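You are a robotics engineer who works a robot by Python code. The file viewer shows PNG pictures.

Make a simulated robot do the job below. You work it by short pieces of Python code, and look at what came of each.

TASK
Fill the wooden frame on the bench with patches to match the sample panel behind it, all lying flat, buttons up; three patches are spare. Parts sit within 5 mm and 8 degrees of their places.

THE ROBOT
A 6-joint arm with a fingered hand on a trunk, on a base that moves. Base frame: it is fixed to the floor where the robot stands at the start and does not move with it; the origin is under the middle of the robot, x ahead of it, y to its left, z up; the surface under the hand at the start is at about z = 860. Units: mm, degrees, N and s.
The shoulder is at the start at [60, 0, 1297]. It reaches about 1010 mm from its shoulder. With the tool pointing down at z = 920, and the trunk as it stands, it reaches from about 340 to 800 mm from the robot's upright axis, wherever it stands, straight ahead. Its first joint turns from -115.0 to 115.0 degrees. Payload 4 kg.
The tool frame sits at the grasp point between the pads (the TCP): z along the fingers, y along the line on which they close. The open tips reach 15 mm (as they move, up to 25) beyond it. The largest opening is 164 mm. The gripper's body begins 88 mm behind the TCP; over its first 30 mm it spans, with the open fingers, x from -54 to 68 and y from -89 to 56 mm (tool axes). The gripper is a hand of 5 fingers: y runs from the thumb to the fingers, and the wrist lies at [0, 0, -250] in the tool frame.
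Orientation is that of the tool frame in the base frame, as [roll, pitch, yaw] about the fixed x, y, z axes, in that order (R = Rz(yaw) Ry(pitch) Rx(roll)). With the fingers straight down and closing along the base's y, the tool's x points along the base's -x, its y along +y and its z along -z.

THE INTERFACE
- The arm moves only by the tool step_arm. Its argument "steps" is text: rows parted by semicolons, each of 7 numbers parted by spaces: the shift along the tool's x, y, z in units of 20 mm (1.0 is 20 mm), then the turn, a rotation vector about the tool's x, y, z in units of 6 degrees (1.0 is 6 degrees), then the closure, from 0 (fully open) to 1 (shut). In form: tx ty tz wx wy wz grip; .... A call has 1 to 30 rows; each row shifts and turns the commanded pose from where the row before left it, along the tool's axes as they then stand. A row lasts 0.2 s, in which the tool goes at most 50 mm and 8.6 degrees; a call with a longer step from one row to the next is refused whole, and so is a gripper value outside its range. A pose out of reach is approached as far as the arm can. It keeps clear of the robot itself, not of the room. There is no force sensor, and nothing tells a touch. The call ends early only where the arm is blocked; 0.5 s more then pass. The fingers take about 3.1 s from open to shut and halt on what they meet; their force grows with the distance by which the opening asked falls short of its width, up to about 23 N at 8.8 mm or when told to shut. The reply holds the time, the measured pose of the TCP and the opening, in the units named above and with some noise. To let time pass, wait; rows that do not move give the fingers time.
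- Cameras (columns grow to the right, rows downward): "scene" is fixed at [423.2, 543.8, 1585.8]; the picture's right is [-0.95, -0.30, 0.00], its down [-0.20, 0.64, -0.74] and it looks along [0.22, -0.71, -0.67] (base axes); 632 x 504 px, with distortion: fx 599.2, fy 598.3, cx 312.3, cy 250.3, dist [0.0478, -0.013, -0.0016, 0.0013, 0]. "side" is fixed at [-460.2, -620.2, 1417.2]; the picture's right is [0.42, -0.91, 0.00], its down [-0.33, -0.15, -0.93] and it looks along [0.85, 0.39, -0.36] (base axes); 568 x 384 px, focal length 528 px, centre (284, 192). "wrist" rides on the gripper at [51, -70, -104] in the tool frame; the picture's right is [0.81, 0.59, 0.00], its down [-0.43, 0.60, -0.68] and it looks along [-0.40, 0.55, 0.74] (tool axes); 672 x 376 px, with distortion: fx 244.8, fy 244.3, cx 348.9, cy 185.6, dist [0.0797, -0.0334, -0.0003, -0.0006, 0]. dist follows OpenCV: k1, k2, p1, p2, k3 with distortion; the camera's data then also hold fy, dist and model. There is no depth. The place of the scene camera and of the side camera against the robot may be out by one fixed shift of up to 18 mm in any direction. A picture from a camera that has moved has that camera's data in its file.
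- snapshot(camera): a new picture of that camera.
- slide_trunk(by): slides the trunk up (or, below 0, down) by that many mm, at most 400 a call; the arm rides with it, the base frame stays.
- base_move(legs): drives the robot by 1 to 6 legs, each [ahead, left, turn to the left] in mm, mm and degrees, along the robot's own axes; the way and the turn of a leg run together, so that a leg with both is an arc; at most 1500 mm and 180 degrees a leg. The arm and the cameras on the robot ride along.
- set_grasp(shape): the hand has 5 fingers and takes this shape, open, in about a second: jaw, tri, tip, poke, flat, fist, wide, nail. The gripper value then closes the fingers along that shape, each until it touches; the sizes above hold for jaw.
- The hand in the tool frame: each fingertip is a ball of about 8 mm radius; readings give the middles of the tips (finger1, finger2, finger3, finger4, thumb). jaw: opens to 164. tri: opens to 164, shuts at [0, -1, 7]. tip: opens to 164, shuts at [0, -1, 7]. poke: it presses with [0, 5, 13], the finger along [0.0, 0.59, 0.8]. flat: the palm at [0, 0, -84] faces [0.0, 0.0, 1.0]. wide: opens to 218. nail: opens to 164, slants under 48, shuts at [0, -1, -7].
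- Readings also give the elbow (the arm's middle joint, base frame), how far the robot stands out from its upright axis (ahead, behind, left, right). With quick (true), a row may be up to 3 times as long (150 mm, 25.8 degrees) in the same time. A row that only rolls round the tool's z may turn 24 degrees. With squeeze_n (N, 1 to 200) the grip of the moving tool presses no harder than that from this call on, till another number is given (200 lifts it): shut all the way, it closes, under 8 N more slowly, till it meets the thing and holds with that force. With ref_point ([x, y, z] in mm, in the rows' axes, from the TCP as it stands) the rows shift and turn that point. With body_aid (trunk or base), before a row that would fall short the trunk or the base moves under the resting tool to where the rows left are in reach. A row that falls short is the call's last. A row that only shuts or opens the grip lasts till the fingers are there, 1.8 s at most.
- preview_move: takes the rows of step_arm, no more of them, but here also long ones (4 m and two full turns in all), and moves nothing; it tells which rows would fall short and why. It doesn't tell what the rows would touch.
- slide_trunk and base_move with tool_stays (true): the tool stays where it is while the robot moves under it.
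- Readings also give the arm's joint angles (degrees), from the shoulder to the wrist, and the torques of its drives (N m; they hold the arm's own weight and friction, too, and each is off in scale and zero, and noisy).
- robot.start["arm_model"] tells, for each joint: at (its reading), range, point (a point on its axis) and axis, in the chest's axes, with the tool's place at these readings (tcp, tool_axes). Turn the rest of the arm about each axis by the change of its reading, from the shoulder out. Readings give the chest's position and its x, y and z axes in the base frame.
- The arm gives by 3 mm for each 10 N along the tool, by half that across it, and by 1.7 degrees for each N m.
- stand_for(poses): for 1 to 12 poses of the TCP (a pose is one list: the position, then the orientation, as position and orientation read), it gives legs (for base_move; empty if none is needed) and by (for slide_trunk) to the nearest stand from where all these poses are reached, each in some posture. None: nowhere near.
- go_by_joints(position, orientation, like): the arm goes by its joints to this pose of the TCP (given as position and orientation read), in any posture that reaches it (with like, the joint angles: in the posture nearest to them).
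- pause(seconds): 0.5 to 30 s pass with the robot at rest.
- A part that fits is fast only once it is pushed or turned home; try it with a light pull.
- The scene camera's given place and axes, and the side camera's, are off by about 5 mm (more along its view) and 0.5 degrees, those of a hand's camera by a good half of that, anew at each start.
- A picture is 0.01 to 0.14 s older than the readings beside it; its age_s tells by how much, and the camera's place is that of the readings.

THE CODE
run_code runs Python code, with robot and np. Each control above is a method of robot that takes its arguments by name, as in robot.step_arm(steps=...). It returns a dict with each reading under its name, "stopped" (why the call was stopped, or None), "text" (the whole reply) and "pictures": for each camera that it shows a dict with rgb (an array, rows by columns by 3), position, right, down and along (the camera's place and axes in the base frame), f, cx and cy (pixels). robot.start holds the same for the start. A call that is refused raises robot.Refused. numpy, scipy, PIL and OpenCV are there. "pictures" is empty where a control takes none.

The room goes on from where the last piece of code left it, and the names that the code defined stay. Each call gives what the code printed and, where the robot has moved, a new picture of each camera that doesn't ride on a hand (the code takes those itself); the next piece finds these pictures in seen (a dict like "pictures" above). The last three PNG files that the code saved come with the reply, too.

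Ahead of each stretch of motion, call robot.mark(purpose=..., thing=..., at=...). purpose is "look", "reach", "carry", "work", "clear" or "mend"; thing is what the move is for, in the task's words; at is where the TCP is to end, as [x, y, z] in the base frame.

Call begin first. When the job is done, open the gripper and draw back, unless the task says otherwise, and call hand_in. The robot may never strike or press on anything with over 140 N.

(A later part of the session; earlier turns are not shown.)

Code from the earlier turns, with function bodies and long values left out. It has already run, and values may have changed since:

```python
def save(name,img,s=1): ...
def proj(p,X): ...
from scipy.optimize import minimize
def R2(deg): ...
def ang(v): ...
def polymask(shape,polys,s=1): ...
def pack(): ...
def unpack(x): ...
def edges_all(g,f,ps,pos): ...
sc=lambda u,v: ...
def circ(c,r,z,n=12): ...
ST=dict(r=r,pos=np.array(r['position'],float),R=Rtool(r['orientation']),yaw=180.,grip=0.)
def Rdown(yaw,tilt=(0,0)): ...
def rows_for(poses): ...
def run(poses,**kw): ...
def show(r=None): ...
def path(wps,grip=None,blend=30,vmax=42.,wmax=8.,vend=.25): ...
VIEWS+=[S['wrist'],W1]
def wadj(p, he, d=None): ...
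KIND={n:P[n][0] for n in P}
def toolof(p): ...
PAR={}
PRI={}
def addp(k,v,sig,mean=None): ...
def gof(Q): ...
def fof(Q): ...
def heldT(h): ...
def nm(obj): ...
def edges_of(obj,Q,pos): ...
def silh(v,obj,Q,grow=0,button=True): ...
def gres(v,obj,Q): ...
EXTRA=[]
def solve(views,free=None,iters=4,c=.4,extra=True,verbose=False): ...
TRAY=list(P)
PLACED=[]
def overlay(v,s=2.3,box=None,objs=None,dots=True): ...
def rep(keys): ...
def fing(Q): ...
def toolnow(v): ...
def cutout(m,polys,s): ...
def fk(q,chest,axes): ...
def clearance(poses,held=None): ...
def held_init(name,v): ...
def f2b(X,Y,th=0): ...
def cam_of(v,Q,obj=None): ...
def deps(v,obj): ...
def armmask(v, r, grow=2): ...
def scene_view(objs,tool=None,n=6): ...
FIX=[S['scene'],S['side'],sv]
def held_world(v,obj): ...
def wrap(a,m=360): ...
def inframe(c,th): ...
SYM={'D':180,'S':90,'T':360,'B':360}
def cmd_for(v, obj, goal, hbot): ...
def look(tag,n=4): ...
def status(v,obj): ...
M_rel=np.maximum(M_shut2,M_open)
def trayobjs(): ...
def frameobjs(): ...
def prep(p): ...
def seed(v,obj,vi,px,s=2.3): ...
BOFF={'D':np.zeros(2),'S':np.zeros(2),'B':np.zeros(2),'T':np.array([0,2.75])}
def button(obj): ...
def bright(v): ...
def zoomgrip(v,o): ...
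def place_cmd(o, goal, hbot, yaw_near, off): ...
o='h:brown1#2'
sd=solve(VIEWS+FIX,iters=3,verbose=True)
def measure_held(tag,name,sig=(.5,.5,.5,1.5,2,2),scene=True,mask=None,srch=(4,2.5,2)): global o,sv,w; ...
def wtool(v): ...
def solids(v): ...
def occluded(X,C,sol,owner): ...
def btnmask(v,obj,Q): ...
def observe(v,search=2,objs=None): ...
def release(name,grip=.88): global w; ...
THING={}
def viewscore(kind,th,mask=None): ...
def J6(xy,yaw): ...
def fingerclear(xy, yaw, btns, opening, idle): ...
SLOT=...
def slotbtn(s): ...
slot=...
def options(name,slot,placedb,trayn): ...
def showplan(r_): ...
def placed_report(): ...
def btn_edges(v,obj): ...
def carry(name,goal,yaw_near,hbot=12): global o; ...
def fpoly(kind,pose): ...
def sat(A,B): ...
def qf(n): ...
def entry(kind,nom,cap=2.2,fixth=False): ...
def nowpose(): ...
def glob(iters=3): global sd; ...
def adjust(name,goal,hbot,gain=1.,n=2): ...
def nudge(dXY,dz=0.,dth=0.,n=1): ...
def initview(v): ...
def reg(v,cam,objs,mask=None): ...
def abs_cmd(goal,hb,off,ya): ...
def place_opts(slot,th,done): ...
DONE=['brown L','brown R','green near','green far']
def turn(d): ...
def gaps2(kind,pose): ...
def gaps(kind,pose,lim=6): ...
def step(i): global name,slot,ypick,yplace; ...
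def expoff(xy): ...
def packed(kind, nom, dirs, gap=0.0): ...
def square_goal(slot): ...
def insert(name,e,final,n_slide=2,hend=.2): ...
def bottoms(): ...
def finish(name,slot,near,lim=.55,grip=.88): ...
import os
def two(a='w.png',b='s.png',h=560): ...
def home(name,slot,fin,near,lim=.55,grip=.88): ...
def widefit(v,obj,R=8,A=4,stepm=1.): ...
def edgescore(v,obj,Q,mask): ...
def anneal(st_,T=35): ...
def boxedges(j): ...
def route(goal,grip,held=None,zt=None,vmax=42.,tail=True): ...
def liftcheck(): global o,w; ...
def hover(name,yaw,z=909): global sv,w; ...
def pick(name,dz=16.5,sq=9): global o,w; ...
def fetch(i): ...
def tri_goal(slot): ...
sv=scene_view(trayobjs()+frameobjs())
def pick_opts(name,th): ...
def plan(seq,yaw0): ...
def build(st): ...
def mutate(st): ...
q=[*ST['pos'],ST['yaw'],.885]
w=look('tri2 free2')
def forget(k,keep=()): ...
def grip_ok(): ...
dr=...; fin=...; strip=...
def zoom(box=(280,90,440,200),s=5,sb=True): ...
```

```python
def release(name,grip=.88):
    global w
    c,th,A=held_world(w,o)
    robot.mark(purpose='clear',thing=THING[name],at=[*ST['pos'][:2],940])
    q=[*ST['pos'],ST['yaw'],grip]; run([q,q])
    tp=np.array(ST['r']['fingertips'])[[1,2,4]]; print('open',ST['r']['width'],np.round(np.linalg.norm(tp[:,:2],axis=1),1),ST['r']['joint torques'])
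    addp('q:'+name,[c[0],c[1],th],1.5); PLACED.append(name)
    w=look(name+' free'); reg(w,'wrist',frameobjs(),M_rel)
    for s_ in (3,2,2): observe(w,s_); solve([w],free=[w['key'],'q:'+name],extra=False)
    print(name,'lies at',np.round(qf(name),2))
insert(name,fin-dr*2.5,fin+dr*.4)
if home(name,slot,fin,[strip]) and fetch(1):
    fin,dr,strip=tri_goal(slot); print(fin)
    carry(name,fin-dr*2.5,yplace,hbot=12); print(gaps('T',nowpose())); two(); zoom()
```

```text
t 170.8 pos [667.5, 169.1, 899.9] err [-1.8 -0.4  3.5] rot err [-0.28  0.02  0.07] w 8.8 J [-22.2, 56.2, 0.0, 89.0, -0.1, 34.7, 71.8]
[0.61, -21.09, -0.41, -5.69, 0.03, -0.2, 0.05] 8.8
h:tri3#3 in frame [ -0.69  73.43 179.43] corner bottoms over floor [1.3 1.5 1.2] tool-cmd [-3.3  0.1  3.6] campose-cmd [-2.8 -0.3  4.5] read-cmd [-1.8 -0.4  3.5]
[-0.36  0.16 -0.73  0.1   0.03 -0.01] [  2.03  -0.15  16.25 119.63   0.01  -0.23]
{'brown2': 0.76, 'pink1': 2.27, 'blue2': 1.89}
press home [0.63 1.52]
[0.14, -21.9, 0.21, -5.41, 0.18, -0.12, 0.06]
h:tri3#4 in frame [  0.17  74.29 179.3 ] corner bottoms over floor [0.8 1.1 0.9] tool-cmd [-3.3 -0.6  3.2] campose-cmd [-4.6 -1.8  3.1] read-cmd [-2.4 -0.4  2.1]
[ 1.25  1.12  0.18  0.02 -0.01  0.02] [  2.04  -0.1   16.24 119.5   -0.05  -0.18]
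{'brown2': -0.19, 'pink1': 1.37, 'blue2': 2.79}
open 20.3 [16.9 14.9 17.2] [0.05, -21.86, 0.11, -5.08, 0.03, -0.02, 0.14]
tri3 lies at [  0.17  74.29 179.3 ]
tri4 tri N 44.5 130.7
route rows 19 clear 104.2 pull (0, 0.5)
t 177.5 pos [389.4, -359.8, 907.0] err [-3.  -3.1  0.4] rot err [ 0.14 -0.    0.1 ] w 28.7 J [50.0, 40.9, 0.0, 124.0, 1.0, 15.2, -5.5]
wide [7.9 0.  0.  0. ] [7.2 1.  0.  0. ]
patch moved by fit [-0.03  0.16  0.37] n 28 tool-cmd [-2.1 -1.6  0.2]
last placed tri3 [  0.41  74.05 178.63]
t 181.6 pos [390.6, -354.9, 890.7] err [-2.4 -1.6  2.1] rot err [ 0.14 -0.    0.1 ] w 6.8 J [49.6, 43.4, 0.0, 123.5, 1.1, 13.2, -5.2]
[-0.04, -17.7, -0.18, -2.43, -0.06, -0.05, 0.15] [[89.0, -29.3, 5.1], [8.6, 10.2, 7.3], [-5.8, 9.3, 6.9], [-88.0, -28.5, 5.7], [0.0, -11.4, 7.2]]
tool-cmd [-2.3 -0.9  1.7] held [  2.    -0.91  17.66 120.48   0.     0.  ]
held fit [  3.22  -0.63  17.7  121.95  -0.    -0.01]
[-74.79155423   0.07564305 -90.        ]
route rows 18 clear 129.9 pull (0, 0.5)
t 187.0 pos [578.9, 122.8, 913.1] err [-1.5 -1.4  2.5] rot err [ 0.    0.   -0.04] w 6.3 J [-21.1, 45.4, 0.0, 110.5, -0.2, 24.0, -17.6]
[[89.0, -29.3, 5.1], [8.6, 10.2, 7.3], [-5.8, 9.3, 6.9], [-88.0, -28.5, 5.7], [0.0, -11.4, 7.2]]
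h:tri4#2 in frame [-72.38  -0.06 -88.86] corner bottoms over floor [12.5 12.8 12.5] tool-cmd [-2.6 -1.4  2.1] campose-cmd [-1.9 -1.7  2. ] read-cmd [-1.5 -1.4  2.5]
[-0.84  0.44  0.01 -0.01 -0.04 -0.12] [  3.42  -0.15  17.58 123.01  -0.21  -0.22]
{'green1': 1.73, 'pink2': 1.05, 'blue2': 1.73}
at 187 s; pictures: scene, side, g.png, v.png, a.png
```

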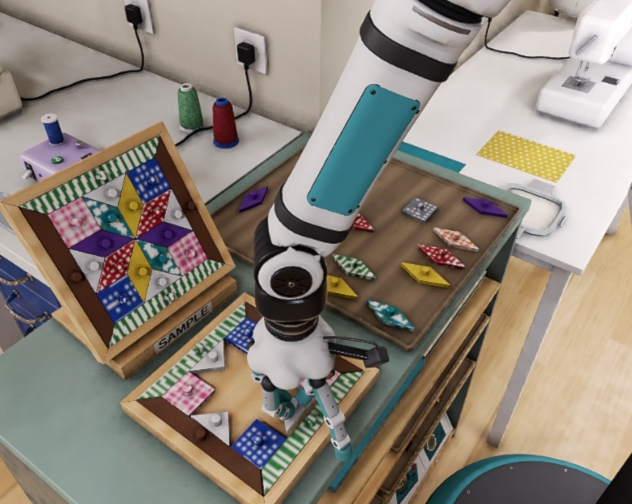

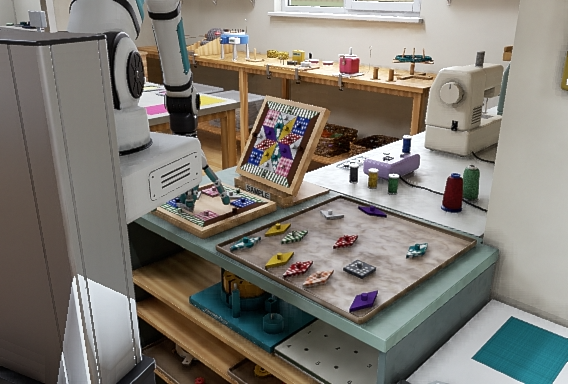

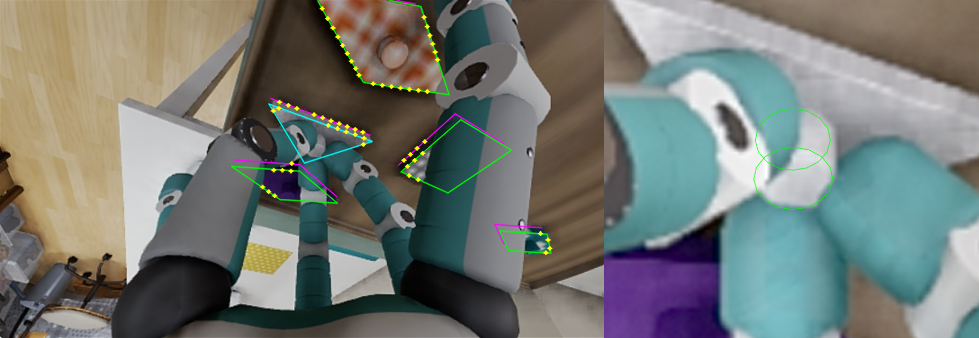

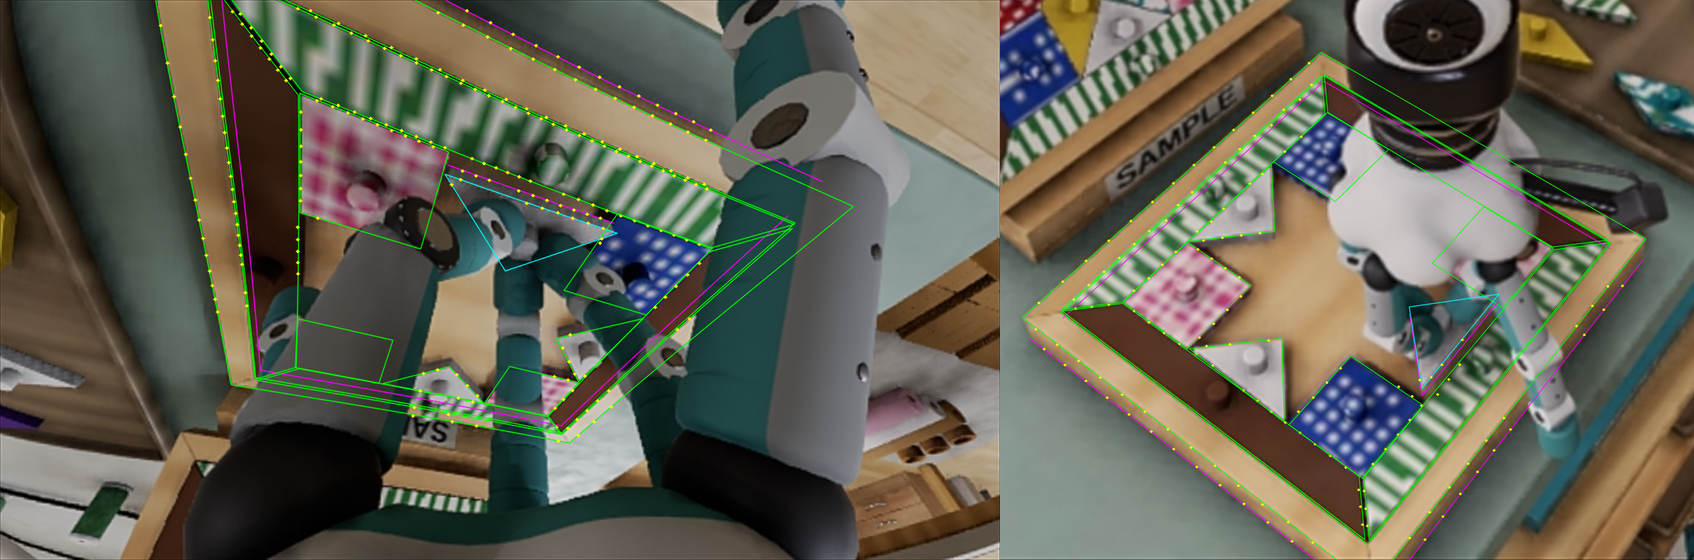

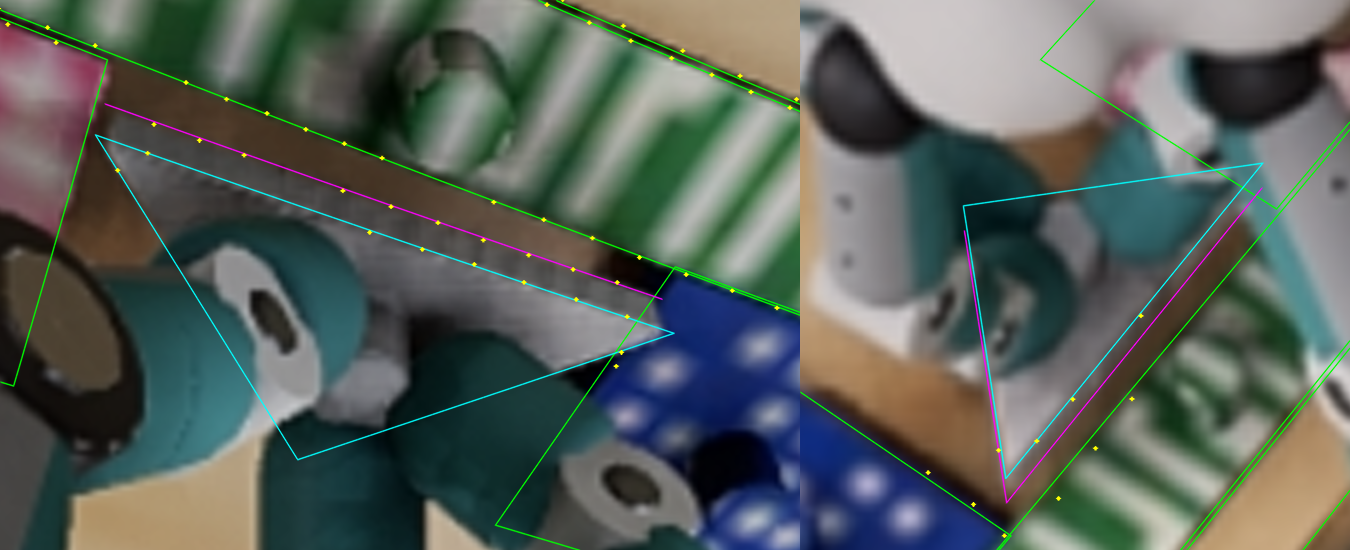

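```python
insert(name,fin-dr*2.3,fin+dr*.7)
if home(name,slot,fin,[strip]):
    os.remove('w.png')
    if fetch(2):
        fin,dr,strip=tri_goal(slot); print(fin)
        carry(name,fin-dr*2.5,yplace,hbot=12); print(gaps('T',nowpose())); two(); zoom()
```

```text
t 188.5 pos [575.9, 124.6, 901.1] err [-1.6 -0.7  3. ] rot err [-0.14  0.02  0.01] w 6.3 J [-21.3, 46.9, 0.0, 110.2, -0.3, 22.9, -16.2]
[-0.03, -19.2, -0.14, -4.05, -0.01, -0.09, 0.2] 6.3
h:tri4#3 in frame [-74.88   0.36 -90.09] corner bottoms over floor [1.4 1.4 1.4] tool-cmd [-2.2 -1.5  3.2] campose-cmd [-2.4 -2.6  4. ] read-cmd [-1.6 -0.7  3. ]
[ 0.2   1.09 -0.76  0.05  0.   -0.04] [  3.42   0.15  17.49 122.88  -0.12   0.02]
{'green1': -0.15, 'pink2': 1.92, 'blue2': 1.04}
open 19.0 [16.6 18.8 18.3] [0.24, -19.4, -0.01, -4.05, 0.01, -0.05, 0.12]
tri4 lies at [-74.56   0.68 -90.31]
tri1 tri R 216.5 110.7
route rows 18 clear 14.0 pull (150, 0.75)
t 195.4 pos [726.7, -206.0, 909.3] err [-2.1  0.3  2.7] rot err [-0.  -0.  -0.1] w 28.3 J [14.8, 59.3, 0.0, 80.3, 0.2, 40.4, -141.4]
wide [7.6 0.  0.  0. ] [6.7 0.  1.  0. ]
patch moved by fit [-0.11  0.35  0.05] n 23 tool-cmd [-2.7 -1.   2.9]
last placed tri4 [-74.02   0.38 -89.93]
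width 10.8
t 198.8 pos [727.6, -205.8, 889.4] err [-1.3 -1.6  3.4] rot err [-0.02 -0.14 -0.1 ] w 9.0 J [14.6, 61.7, 0.0, 79.0, 0.2, 39.1, -141.2]
[0.14, -22.41, 0.17, -5.18, -0.1, 0.14, 0.18] [[97.3, -31.3, 1.4], [8.4, 10.9, 4.5], [-6.0, 8.7, 5.9], [-96.0, -30.8, 2.2], [-0.1, -9.7, 7.1]]
tool-cmd [-2.2 -1.   3.6] held [  -1.59   -1.61   16.89 -129.48    0.      0.  ]
held fit [  -0.42   -1.96   17.01 -127.11   -0.03   -0.03]
[  0.21534924 -74.64297052   0.        ]
route rows 18 clear 26.7 pull (0, 0.5)
t 203.9 pos [622.5, 34.8, 912.3] err [-1.8  0.1  2.4] rot err [-0.03 -0.22  0.1 ] w 9.4 J [-9.7, 46.9, 0.0, 107.0, 0.0, 25.9, -8.3]
[[89.4, -29.1, 5.3], [8.4, 10.9, 4.5], [-6.9, 7.9, 6.4], [-89.4, -29.1, 5.0], [-0.5, -11.1, 7.2]]
h:tri1#2 in frame [ -0.13 -71.98   0.2 ] corner bottoms over floor [12.7 12.6 12.3] tool-cmd [-2.7 -0.1  2.1] campose-cmd [-4.2  0.9  3. ] read-cmd [-1.8  0.1  2.4]
[ 1.27 -1.01 -1.04  0.02 -0.13 -0.03] [  -0.4    -1.98   17.02 -127.16   -0.11    0.02]
{'brown1': 2.59, 'blue1': 1.46, 'pink2': 0.91}
at 204 s; pictures: scene, side, g.png, v.png, a.png
```

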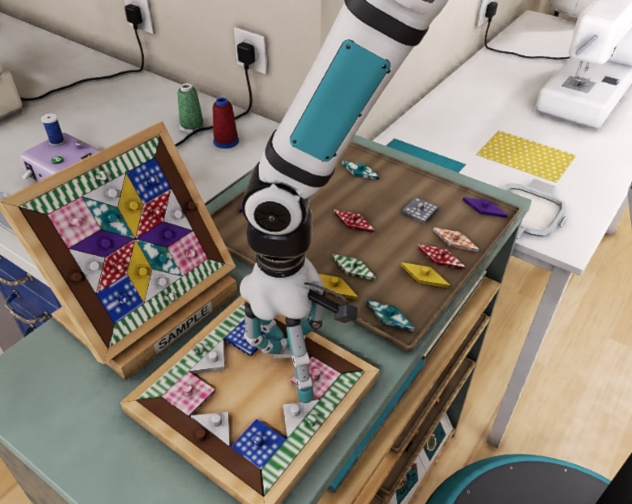

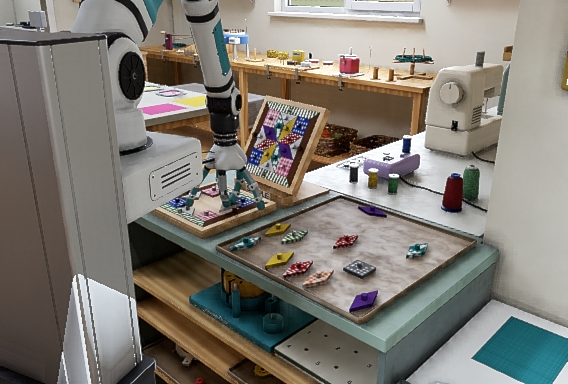

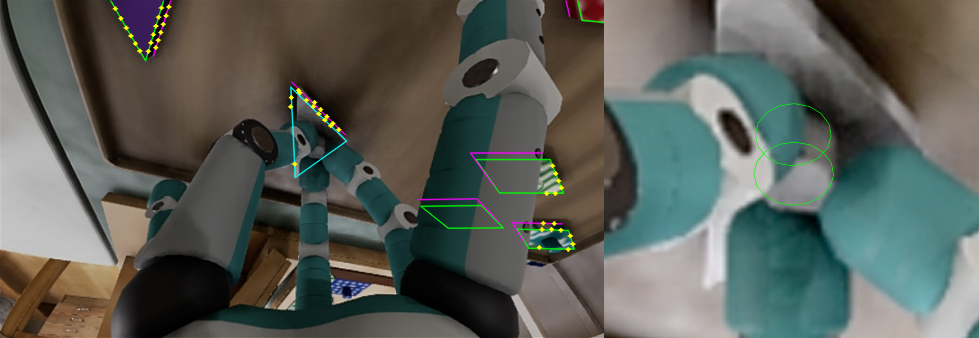

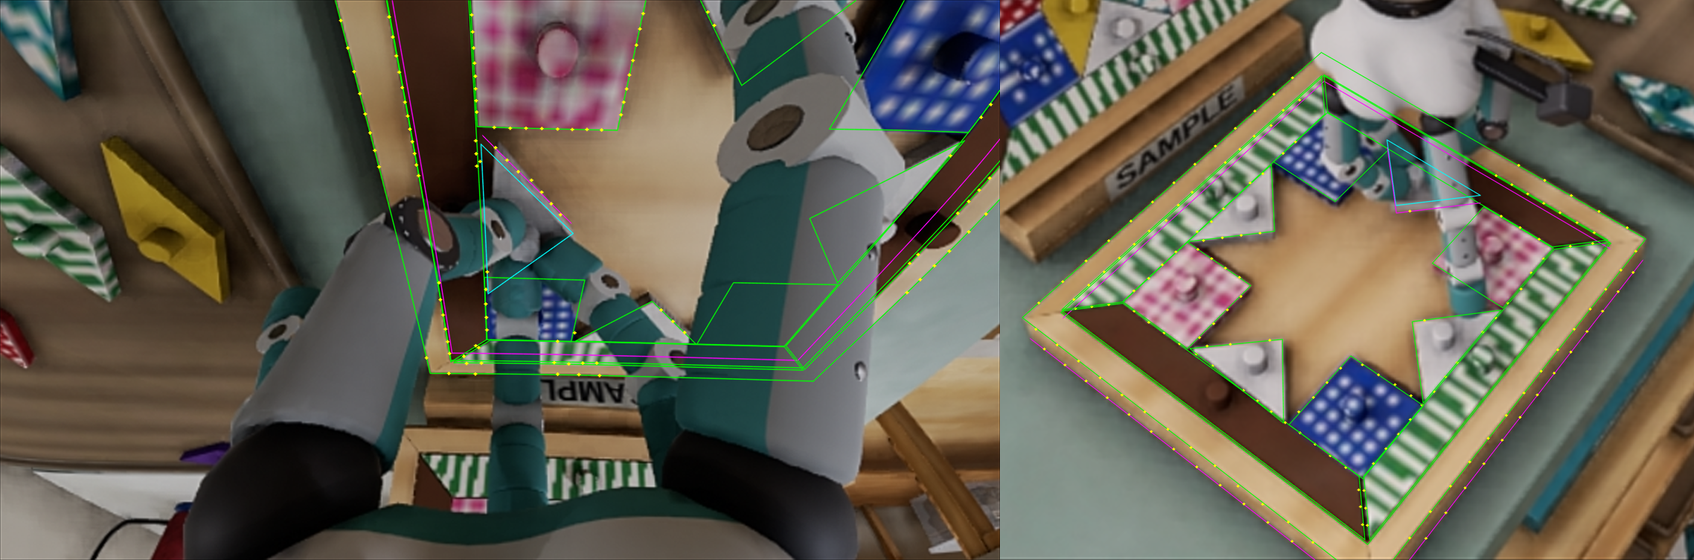

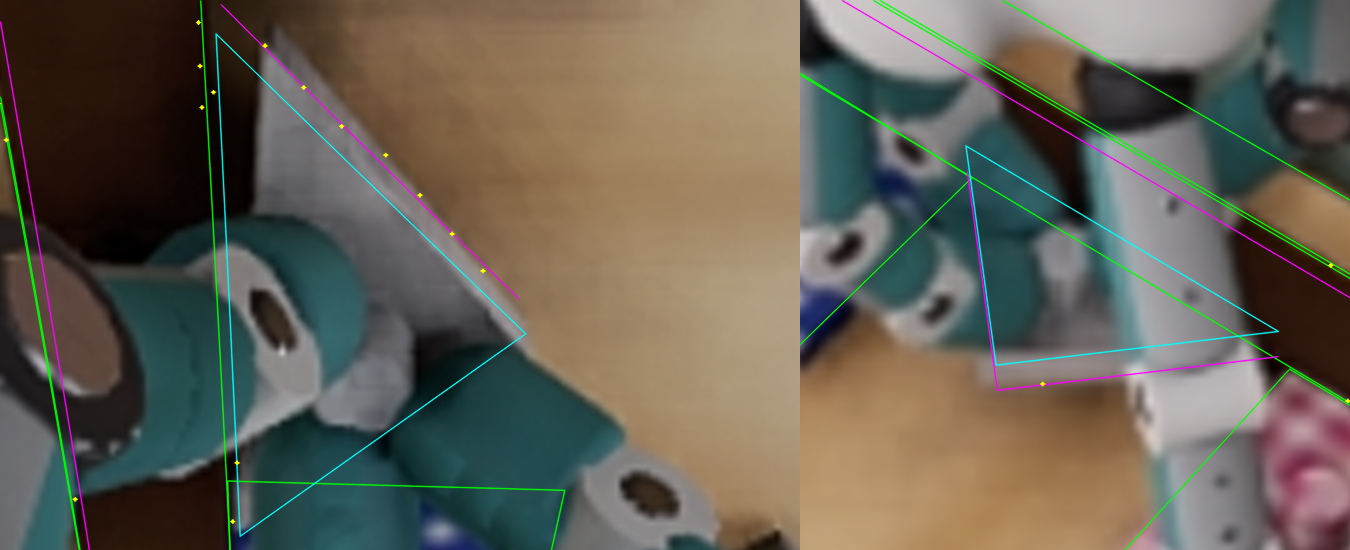

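```python
def wideheld(v,obj,R=2.25,A=14):
    x0=PAR[obj].copy(); k=KIND[nm(obj)]; fl=np.array([1,-1]); c0=x0[:2]+R2(x0[3])@BOFF[k]*fl; best=[]; Q=dict(PAR)
    for da in np.arange(-A,A+.1,1.):
        for dx in np.arange(-R,R+.1,.75):
            for dy in np.arange(-R,R+.1,.75):
                x=x0.copy(); x[3]+=da; x[:2]=c0+[dx,dy]-R2(x[3])@BOFF[k]*fl; Q[obj]=x; best.append((edgescore(v,obj,Q,v['mask'])-.01*(dx*dx+dy*dy),x))
    best.sort(key=lambda q:-q[0]); return best
def refit_held(sig=(.8,.8,.4,2,1.5,1.5),wide=True):
    if wide:
        b=wideheld(w,o); print('wide',[(round(s,2),np.round(x[[0,1,3]]-PAR[o][[0,1,3]],1).tolist()) for s,x in b[:2]])
        PAR[o]=b[0][1].copy(); PRI[o]=(PAR[o].copy(),np.array(sig,float))
    for s_ in (2.5,2,2):
        for v in (w,sv): observe(v,s_ if v is w else 2.)
        solve([w,sv],free=[w['key'],o],extra=False)
    status(w,o); print(np.round(PAR[o],2),len(w['obs'][o]),gaps(KIND[nm(o)],nowpose()))
refit_held(); zoom((280,80,440,205))
```

```text
wide [(np.float64(5.86), [0.2, 2.1, -5.0]), (np.float64(5.72), [0.2, 1.3, -6.0])]
h:tri1#2 in frame [  1.28 -70.46  -4.6 ] corner bottoms over floor [12.7 12.6 12.2] tool-cmd [-2.7 -0.1  2.1] campose-cmd [-4.2  0.9  3. ] read-cmd [-1.8  0.1  2.4]
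[  -0.05    0.06   17.03 -131.95   -0.23   -0.  ] 13 {'brown1': 1.41, 'blue1': 1.13, 'pink2': 1.45}
at 204 s; pictures: a.png
```

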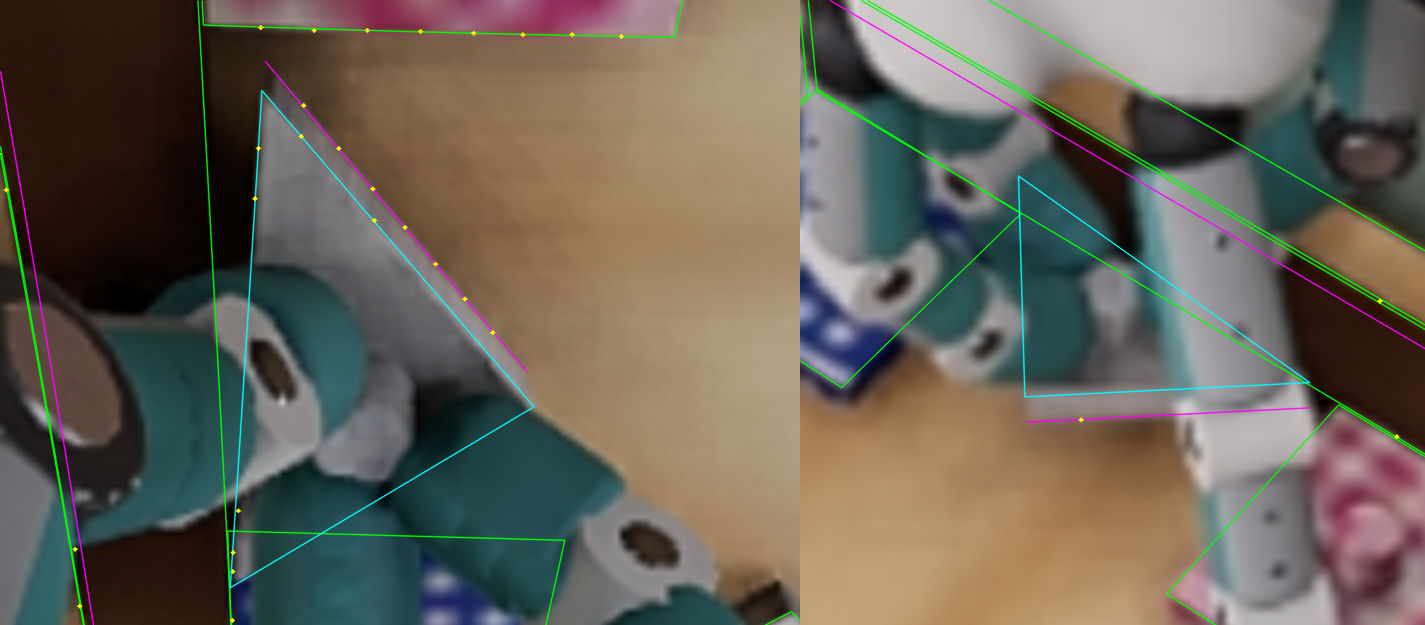

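```python
def insert(name,e,final,n_slide=2,hend=.2):
    e=np.array(e,float); final=np.array(final,float); hb=held_world(w,o)[0][2]-PAR['t'][0]-PAR['fdim'][3]; cur=nowpose(); pre=[]
    cur[2]=e[2]+wrap(cur[2]-e[2],SYM[KIND[name]])
    if np.hypot(*(cur-e)[:2])>2 or abs(cur[2]-e[2])>1.5: pre=[(cur*.35+e*.65,min(hb,max(hb-.8,11)))]
    seq_=pre+[(e,min(hb-1,10.3))]+[(e,h_) for h_ in (7.5,4.5,2.2) if h_<hb-2.5]+[(e+(final-e)*(k+1)/n_slide,1.2) for k in range(n_slide)]+[(final,hend)]
    run([[*cmd_for(w,o,g,h_),1.] for g,h_ in seq_]); show(); print(ST['r']['joint torques'],ST['r']['width'])
    keep=PAR[o].copy(); PAR[o]=keep*[1,1,1,1,.4,.4]; op=o
    measure_held(name+' in',name,sig=(.6,.6,.5,1.5,1,1),srch=(3,2,2)); PAR[op]=keep
    print(gaps(KIND[name],nowpose()))
insert(name,fin-dr*2.5,fin+dr*.8); zoom((280,80,440,205))
```

```text
t 205.9 pos [619.9, 30.9, 900.9] err [-1.8  0.6  3.4] rot err [-0.09 -0.04  0.  ] w 9.1 J [-9.2, 48.4, 0.0, 106.8, -0.1, 24.7, -13.2]
[1.25, -19.18, 0.19, -2.88, -0.18, 0.4, 0.09] 9.1
h:tri1#3 in frame [  0.98 -75.27  -0.81] corner bottoms over floor [0.6 0.6 0.6] tool-cmd [-2.2 -0.8  2.5] campose-cmd [-2.6  0.2  2.3] read-cmd [-1.8  0.6  3.4]
[ 0.34 -1.12  0.17 -0.03 -0.01  0.06] [   0.43    0.6    17.01 -132.67    0.08    0.16]
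{'brown1': -1.12, 'blue1': 1.26, 'pink2': 1.82}
at 206 s; pictures: scene, side, a.png
```

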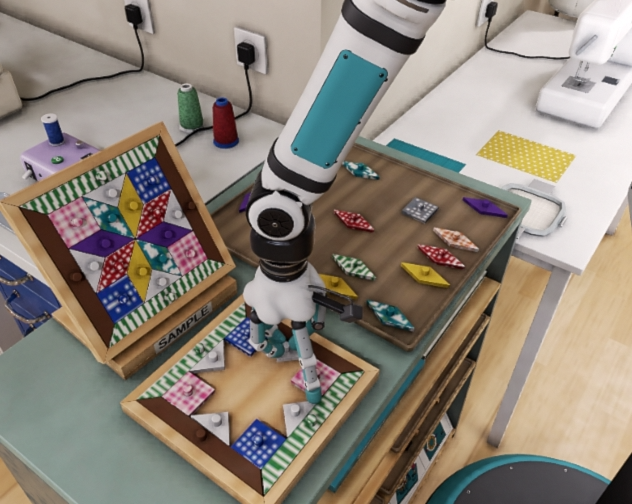

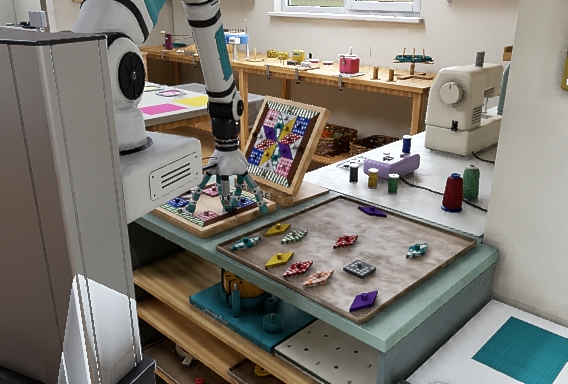

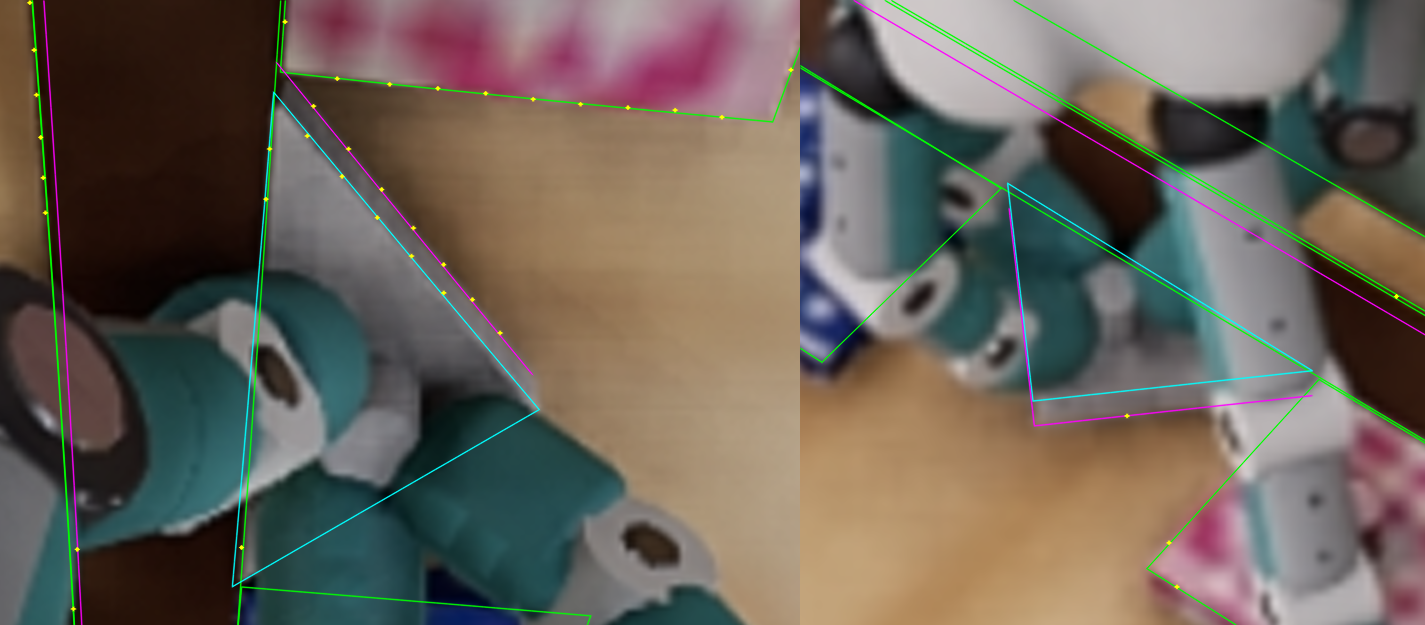

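```python
release(name); DONE.append(slot)
step(3); mv=hover(name,ypick)
sv2=scene_view(trayobjs()+frameobjs(),n=12); FIX.append(sv2)
for v in VIEWS[-25:]+FIX[-14:]: observe(v,2.)
glob(3); placed_report(); rep(['he','dD','dS','dT','dB','t','ztray','zplaced','frame','fdim'])
save('s.png',overlay(sv2,6,(150,305,350,485),frameobjs()))
```

```text
open 17.7 [16.5 16.4 14.8] [0.24, -20.26, 0.12, -4.17, 0.04, 0.1, 0.13]
tri1 lies at [  1.03 -74.87  -0.21]
yellow2 yellow 157 161.5 138.2
route rows 11 clear 91.1 pull (0, 0.5)
t 210.9 pos [455.6, -193.9, 911.2] err [-2.3 -2.   4.6] rot err [-0.03 -0.09 -0.2 ] w 29.9 J [23.8, 37.7, 0.0, 132.4, 0.2, 9.7, -95.3]
wide [ 7.7 -1.   1.   0. ] [7.6 0.  0.  0. ]
patch moved by fit [-0.02  0.09 -0.17] n 26 tool-cmd [-3.  -2.   3.3]
n 20447 median 0.15
brown2 [  0.62  97.73 179.99]
brown1 [  0.55 -97.85   0.05]
green1 [-97.97  -0.54 -89.98]
green2 [98.01  0.58 89.96]
blue1 [ 61.42 -61.53  -0.33]
pink1 [ 61.46  60.68 -89.94]
pink2 [-60.75 -61.11   0.02]
blue2 [-61.95  61.3   -0.2 ]
tri2 [74.39  0.5  89.91]
tri3 [ -0.21  73.77 178.03]
tri4 [-74.13   0.5  -89.69]
tri1 [  0.98 -74.48   0.29]
he [-0.6  -1.28  1.87 -0.06  0.45 -0.15] +- [0.1  0.1  0.16 0.02 0.03 0.03]
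dD [49.22] +- [0.05]
dS [49.47] +- [0.05]
dT [49.48] +- [0.11]
dB [216.68  23.08] +- [0.15 0.02]
t [7.17] +- [0.06]
ztray [872.6] +- [0.17]
zplaced [882.62] +- [0.17]
frame [643.74 101.33 -19.29] +- [0.15 0.15 0.03]
fdim [219.51 248.68 880.87 875.38 860.06] +- [0.14 0.15 0.17 0.19 0.23]
at 211 s; pictures: scene, side, h.png, s.png
```

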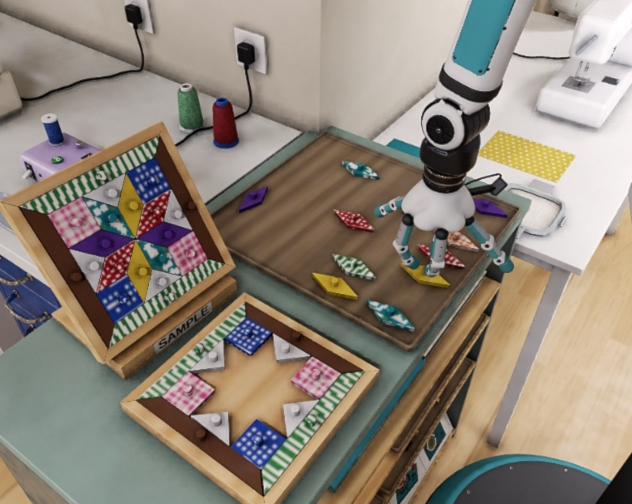

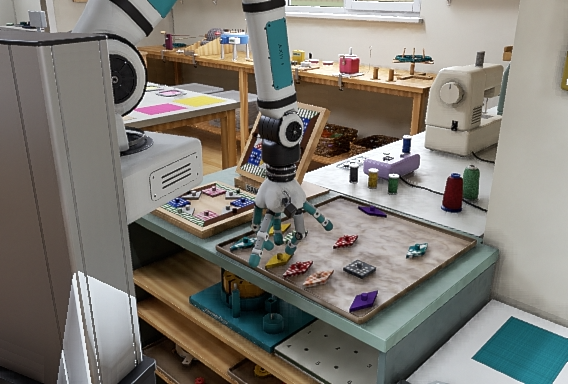

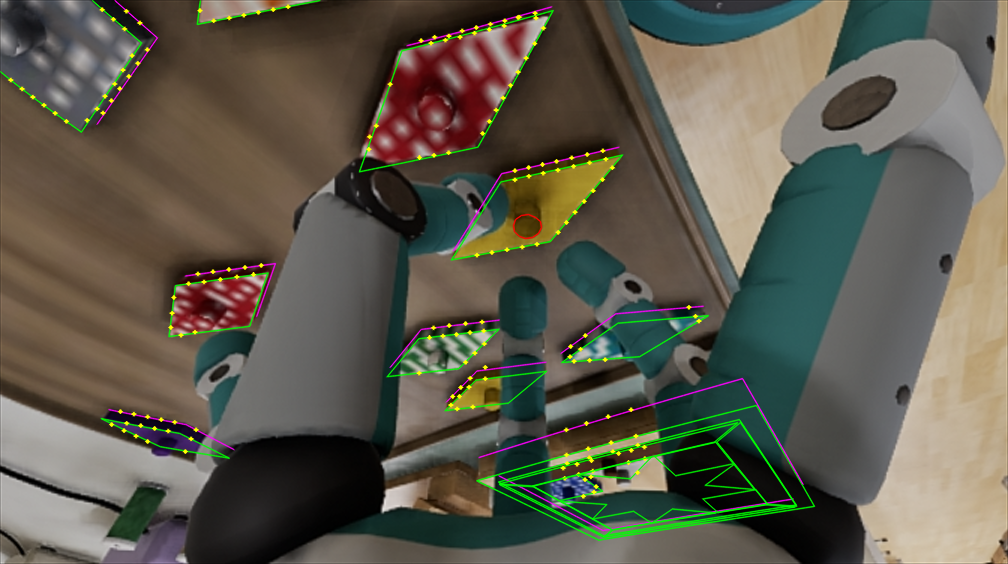

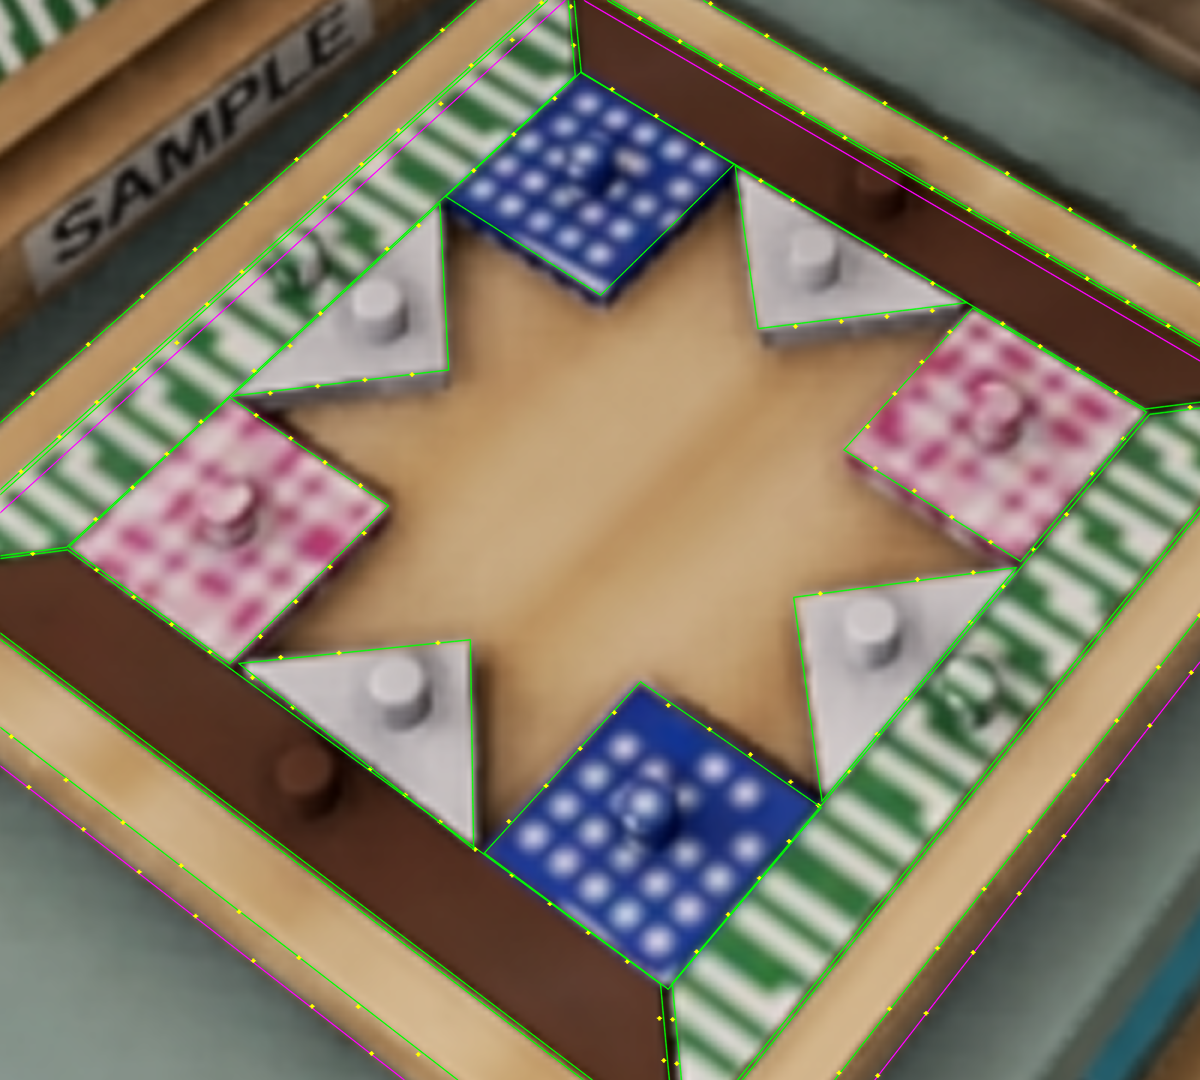

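```python
for k in ['he','scene','side','dD','dS','dT','dB','t','ztray','zplaced','frame','fdim']: PRI[k]=(PAR[k].copy(),np.maximum(sd[k],1e-3)*.7)
OLD=dict(V=list(VIEWS),F=list(FIX)); EXTRA[:]=[]
def window(nv=2,nf=2,sig=.3):
    VIEWS[:]=VIEWS[-nv:]; FIX[:]=[v for v in FIX[-nf:] if v.get('tool') is None]
    for n in PLACED: PRI['q:'+n]=(PAR['q:'+n].copy(),np.array([sig,sig,.15 if KIND[n]=='B' else sig*1.3]))
    for n in TRAY: PRI['p:'+n]=(PAR['p:'+n].copy(),np.array([.4,.4,.5]))
window(1,2)
SLOTOF={'brown2':'brown L','brown1':'brown R','green1':'green near','green2':'green far','blue1':'blue FR','pink1':'pink FL','pink2':'pink NR','blue2':'blue NL','tri2':'tri F','tri3':'tri L','tri4':'tri N','tri1':'tri R'}
def diamond_goal(slot):
    X,Y,a=SLOT[slot][1]; near=lambda k,aa:[n for n in PLACED if KIND[n]==k and abs(wrap(ang(qf(n)[:2])-aa))<12]
    ax=round(a/90)*90; dg=2*a-ax
    sq=near('S',dg)[0]; tr=near('T',ax)[0]; da=near('D',2*ax-a); dd=near('D',2*dg-a)
    e=entry('D',(X,Y,a),cap=1.9); outer=([sq] if not da else [])+([tr] if not dd else [])
    def cost(xy):
        g=gaps2('D',np.r_[xy,a]); pen=sum(30*min(0,v+(.6 if KIND.get(n)=='B' else 0))**2 for n,v in g.items())
        bal=((g[sq]-g[da[0]])**2 if da else 0)+((g[tr]-g[dd[0]])**2 if dd else 0)
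        return sum(g[n] for n in outer)+pen+.3*bal
    f=np.r_[minimize(cost,e[:2],method='Nelder-Mead',options=dict(initial_simplex=e[:2]+np.array([[0,0],[.7,0],[0,.7]]),xatol=.01,fatol=1e-4)).x,a]
    print('entry',np.round(e,2),gaps('D',e,4)); print('final',np.round(f,2),gaps('D',f,4),'press on',outer)
    return e,f,outer
def carry(name,goal,yaw_near,hbot=12):
    global o
    b=f2b(*goal); g=place_cmd(o,goal,hbot,yaw_near,expoff(b)+[0,0,.7])
    robot.mark(purpose='carry',thing=THING[name],at=[*g[:2],900])
    pl=route(g,1.,(KIND[name],PAR[o]),vmax=38)
    p0=ST['pos']; pl=[[p0[0],p0[1],p0[2]+3,ST['yaw'],1.]]+pl+[pl[-1]]
    run(pl); show(); print(ST['r']['fingertips'])
    measure_held(name+' over',name,sig=(.8,.8,.4,2,1.5,1.5),srch=(4,2.5)); refit_held(); joint()
def joint():
    for v in (w,sv): observe(v,2.)
    solve(VIEWS+FIX,free=[w['key'],o]+['q:'+n for n in PLACED],iters=2); status(w,o); print(gaps(KIND[name],nowpose(),4))
def dview():
    a=overlay(w,3.2,(240,30,500,240)); c=held_world(w,o)[0]; u,v=proj(cam_of(sv,PAR),c); h=a.shape[0]/14
    b=overlay(sv,7,(u-h,v-h,u+h+.01,v+h+.01)); H=min(a.shape[0],b.shape[0]); save('a.png',np.hstack([a[:H],b[:H]]))
e,fin,outer=diamond_goal(slot)
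pick(name)
if grip_ok(): carry(name,e,yplace,hbot=11.5); dview()
```

```text
entry [-38.57  16.55 157.52] {'blue2': 2.53, 'tri4': 2.51}
final [-44.69  19.1  157.5 ] {'green1': -0.26, 'blue2': -0.02, 'tri4': -0.02} press on ['blue2', 'tri4']
width 20.2
t 215.2 pos [456.4, -191.0, 887.3] err [-2.4 -2.3  1.9] rot err [-0.03 -0.09 -0.2 ] w 17.2 J [23.3, 41.6, 0.0, 131.0, 0.3, 7.1, -94.9]
[0.08, -16.28, -0.2, -1.4, 0.08, -0.04, 0.08] [[88.8, -29.2, 5.1], [6.3, 9.1, 3.9], [-7.6, 10.8, 4.1], [-89.0, -28.9, 4.5], [0.2, -11.9, 3.9]]
tool-cmd [-3.4 -1.8  2.4] held [  -0.33   -0.44   15.26 -179.96    0.      0.  ]
held fit [  -1.29   -0.16   15.23 -177.48    0.07    0.  ]
route rows 15 clear 91.7 pull (0, 0.5)
t 220.0 pos [611.7, 133.4, 910.1] err [-2.5  1.8  3.1] rot err [ 0.28  0.   -0.01] w 14.9 J [-20.5, 48.7, 0.0, 103.7, 0.4, 27.4, -25.6]
[[88.8, -29.2, 5.1], [6.3, 8.8, 5.0], [-6.8, 10.0, 4.5], [-89.0, -28.9, 4.5], [0.2, -11.9, 3.9]]
h:yellow2#2 in frame [-39.38  16.99 -23.85] corner bottoms over floor [10.2 11.3 12.7 11.7] tool-cmd [-3.   0.   2.4] campose-cmd [-2.5 -0.2  1.6] read-cmd [-2.5  1.8  3.1]
[-0.43  0.21  0.85 -0.    0.01  0.03] [  -1.52   -0.3    15.36 -178.88    0.89    1.49]
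wide [(np.float64(8.34), [0.0, 0.0, 0.0]), (np.float64(8.15), [-0.8, 0.0, 0.0])]
h:yellow2#2 in frame [-39.31  17.04 -23.52] corner bottoms over floor [ 9.8 11.1 13.  11.8] tool-cmd [-3.   0.   2.4] campose-cmd [-2.5 -0.2  1.6] read-cmd [-2.5  1.8  3.1]
[  -1.55   -0.23   15.42 -178.53    1.36    1.93] 20 {'green1': 5.44, 'blue2': 1.45, 'tri4': 2.26}
h:yellow2#2 in frame [-39.33  17.   -23.52] corner bottoms over floor [ 9.8 11.1 13.  11.8] tool-cmd [-3.   0.   2.4] campose-cmd [-2.5 -0.2  1.6] read-cmd [-2.5  1.8  3.1]
{'blue2': 1.51, 'tri4': 2.64}
at 220 s; pictures: scene, side, g.png, a.png
```

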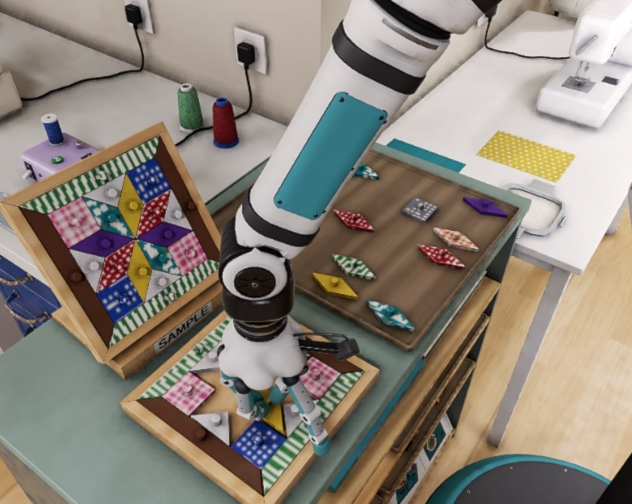

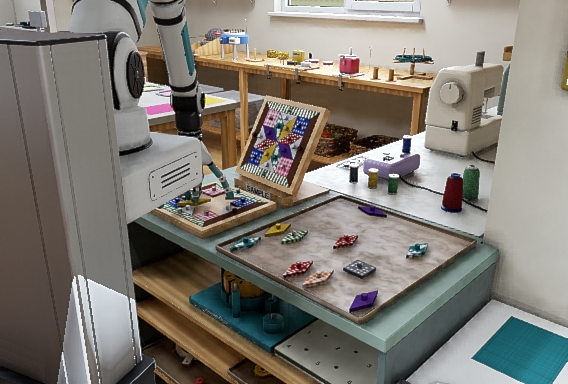

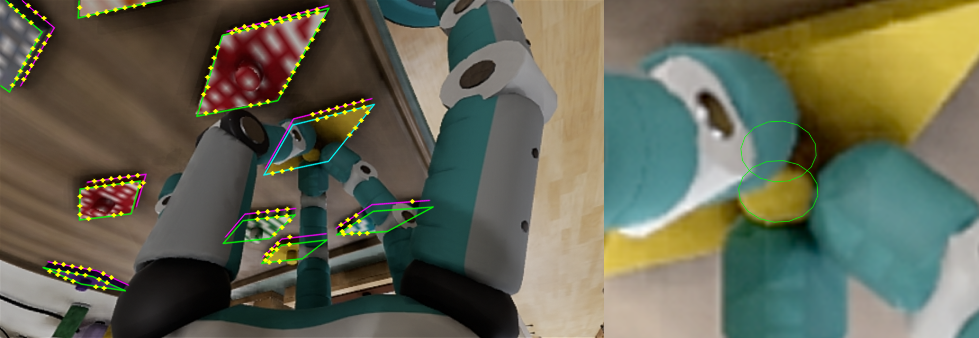

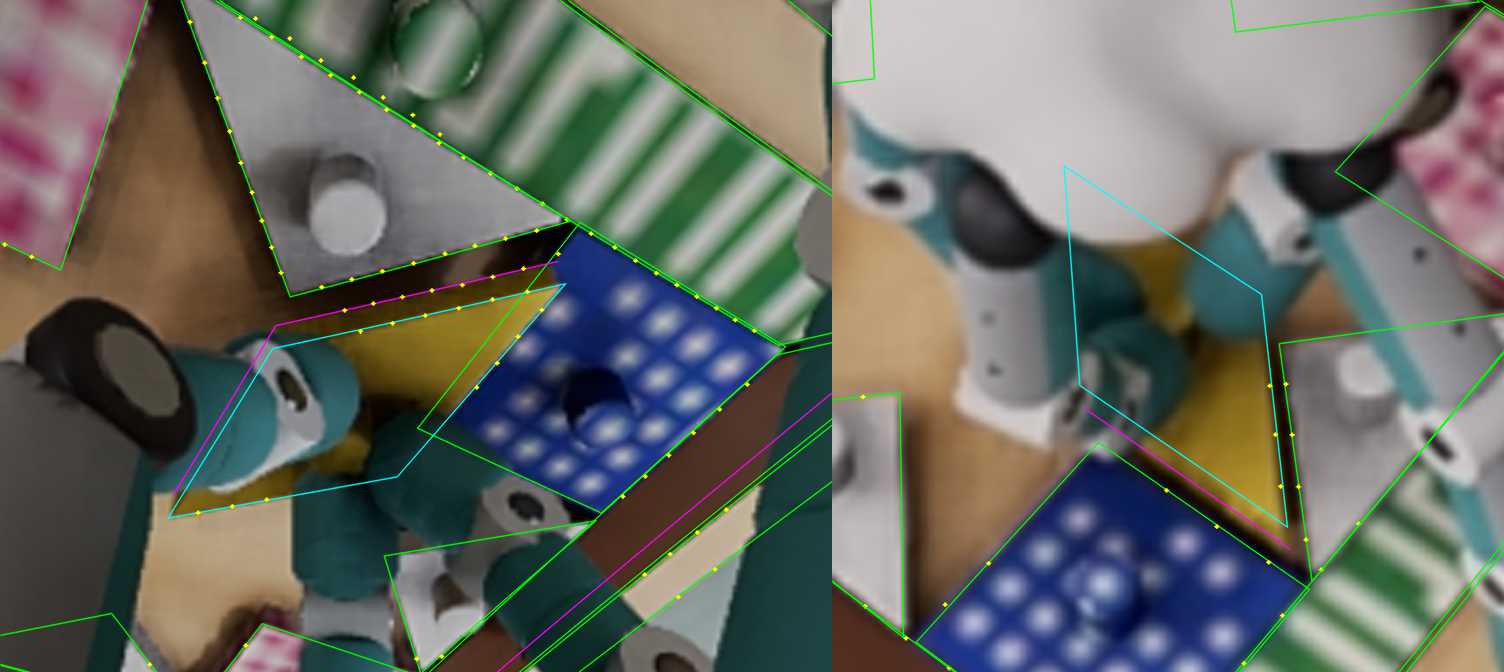

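```python
import inspect
print(ST['r']['fingertips'], ST['pos'], ST['yaw'])
for g_,h_ in ((e,4.5),(e,.2),(fin,.2)):
    c=cmd_for(w,o,g_,h_); print(np.round(c,1))
```

```text
[[88.8, -29.2, 5.1], [6.3, 8.8, 5.0], [-6.8, 10.0, 4.5], [-89.0, -28.9, 4.5], [0.2, -11.9, 3.9]] [614.24053575 131.55404971 906.98220656] 135.8116573131949
[614.8 130.9 900.1 136.8]
[614.8 130.9 895.8 136.8]
[609.8 135.3 895.8 136.8]
at 220 s; pictures: none, as the robot has not moved
```

```python
def idle_check(poses):
    tp=np.array(ST['r']['fingertips'])
    for g_,h_ in poses:
        c=cmd_for(w,o,g_,h_); R=Rdown(c[3]); out=[]
        for k in (0,3):
            p=c[:3]+R@tp[k]
            ds=sorted((round(float(np.linalg.norm(button('q:'+n)[:2]-p[:2])),1),n) for n in PLACED)
            out.append((np.round(p,1),ds[:2]))
        print(out)
idle_check(((e,.2),(fin,.2)))
```

```text
[(array([530. , 170.3, 890.7]), [(42.8, 'green1'), (64.5, 'tri4')]), (array([659.9,  48.9, 891.3]), [(33.7, 'blue1'), (42.0, 'tri1')])]
[(array([525.1, 174.7, 890.7]), [(49.2, 'green1'), (71.1, 'tri4')]), (array([655. ,  53.3, 891.3]), [(39.4, 'tri1'), (40.3, 'blue1')])]
at 220 s; pictures: none, as the robot has not moved
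```

```python
insert(name,e,fin,n_slide=3,hend=.4)
dview()
```

```text
t 222.0 pos [608.6, 133.8, 898.0] err [-1.2 -1.5  2. ] rot err [ 0.07  0.07 -0.03] w 14.2 J [-20.9, 49.8, 0.0, 103.6, 0.4, 26.4, -26.2]
[0.73, -21.01, 0.03, -4.71, 0.0, -0.08, 0.09] 14.2
h:yellow2#3 in frame [-43.64  17.56 -22.33] corner bottoms over floor [0.3 0.8 1.6 1.1] tool-cmd [-2.5 -1.8  2.9] campose-cmd [-2.2 -2.6  3.3] read-cmd [-1.2 -1.5  2. ]
[-0.34  0.47 -0.49  0.09 -0.03  0.09] [  -1.59   -0.17   15.37 -178.39    0.64    0.76]
{'green1': 0.51, 'blue2': 1.49, 'tri4': 0.07}
at 222 s; pictures: scene, side, a.png
```

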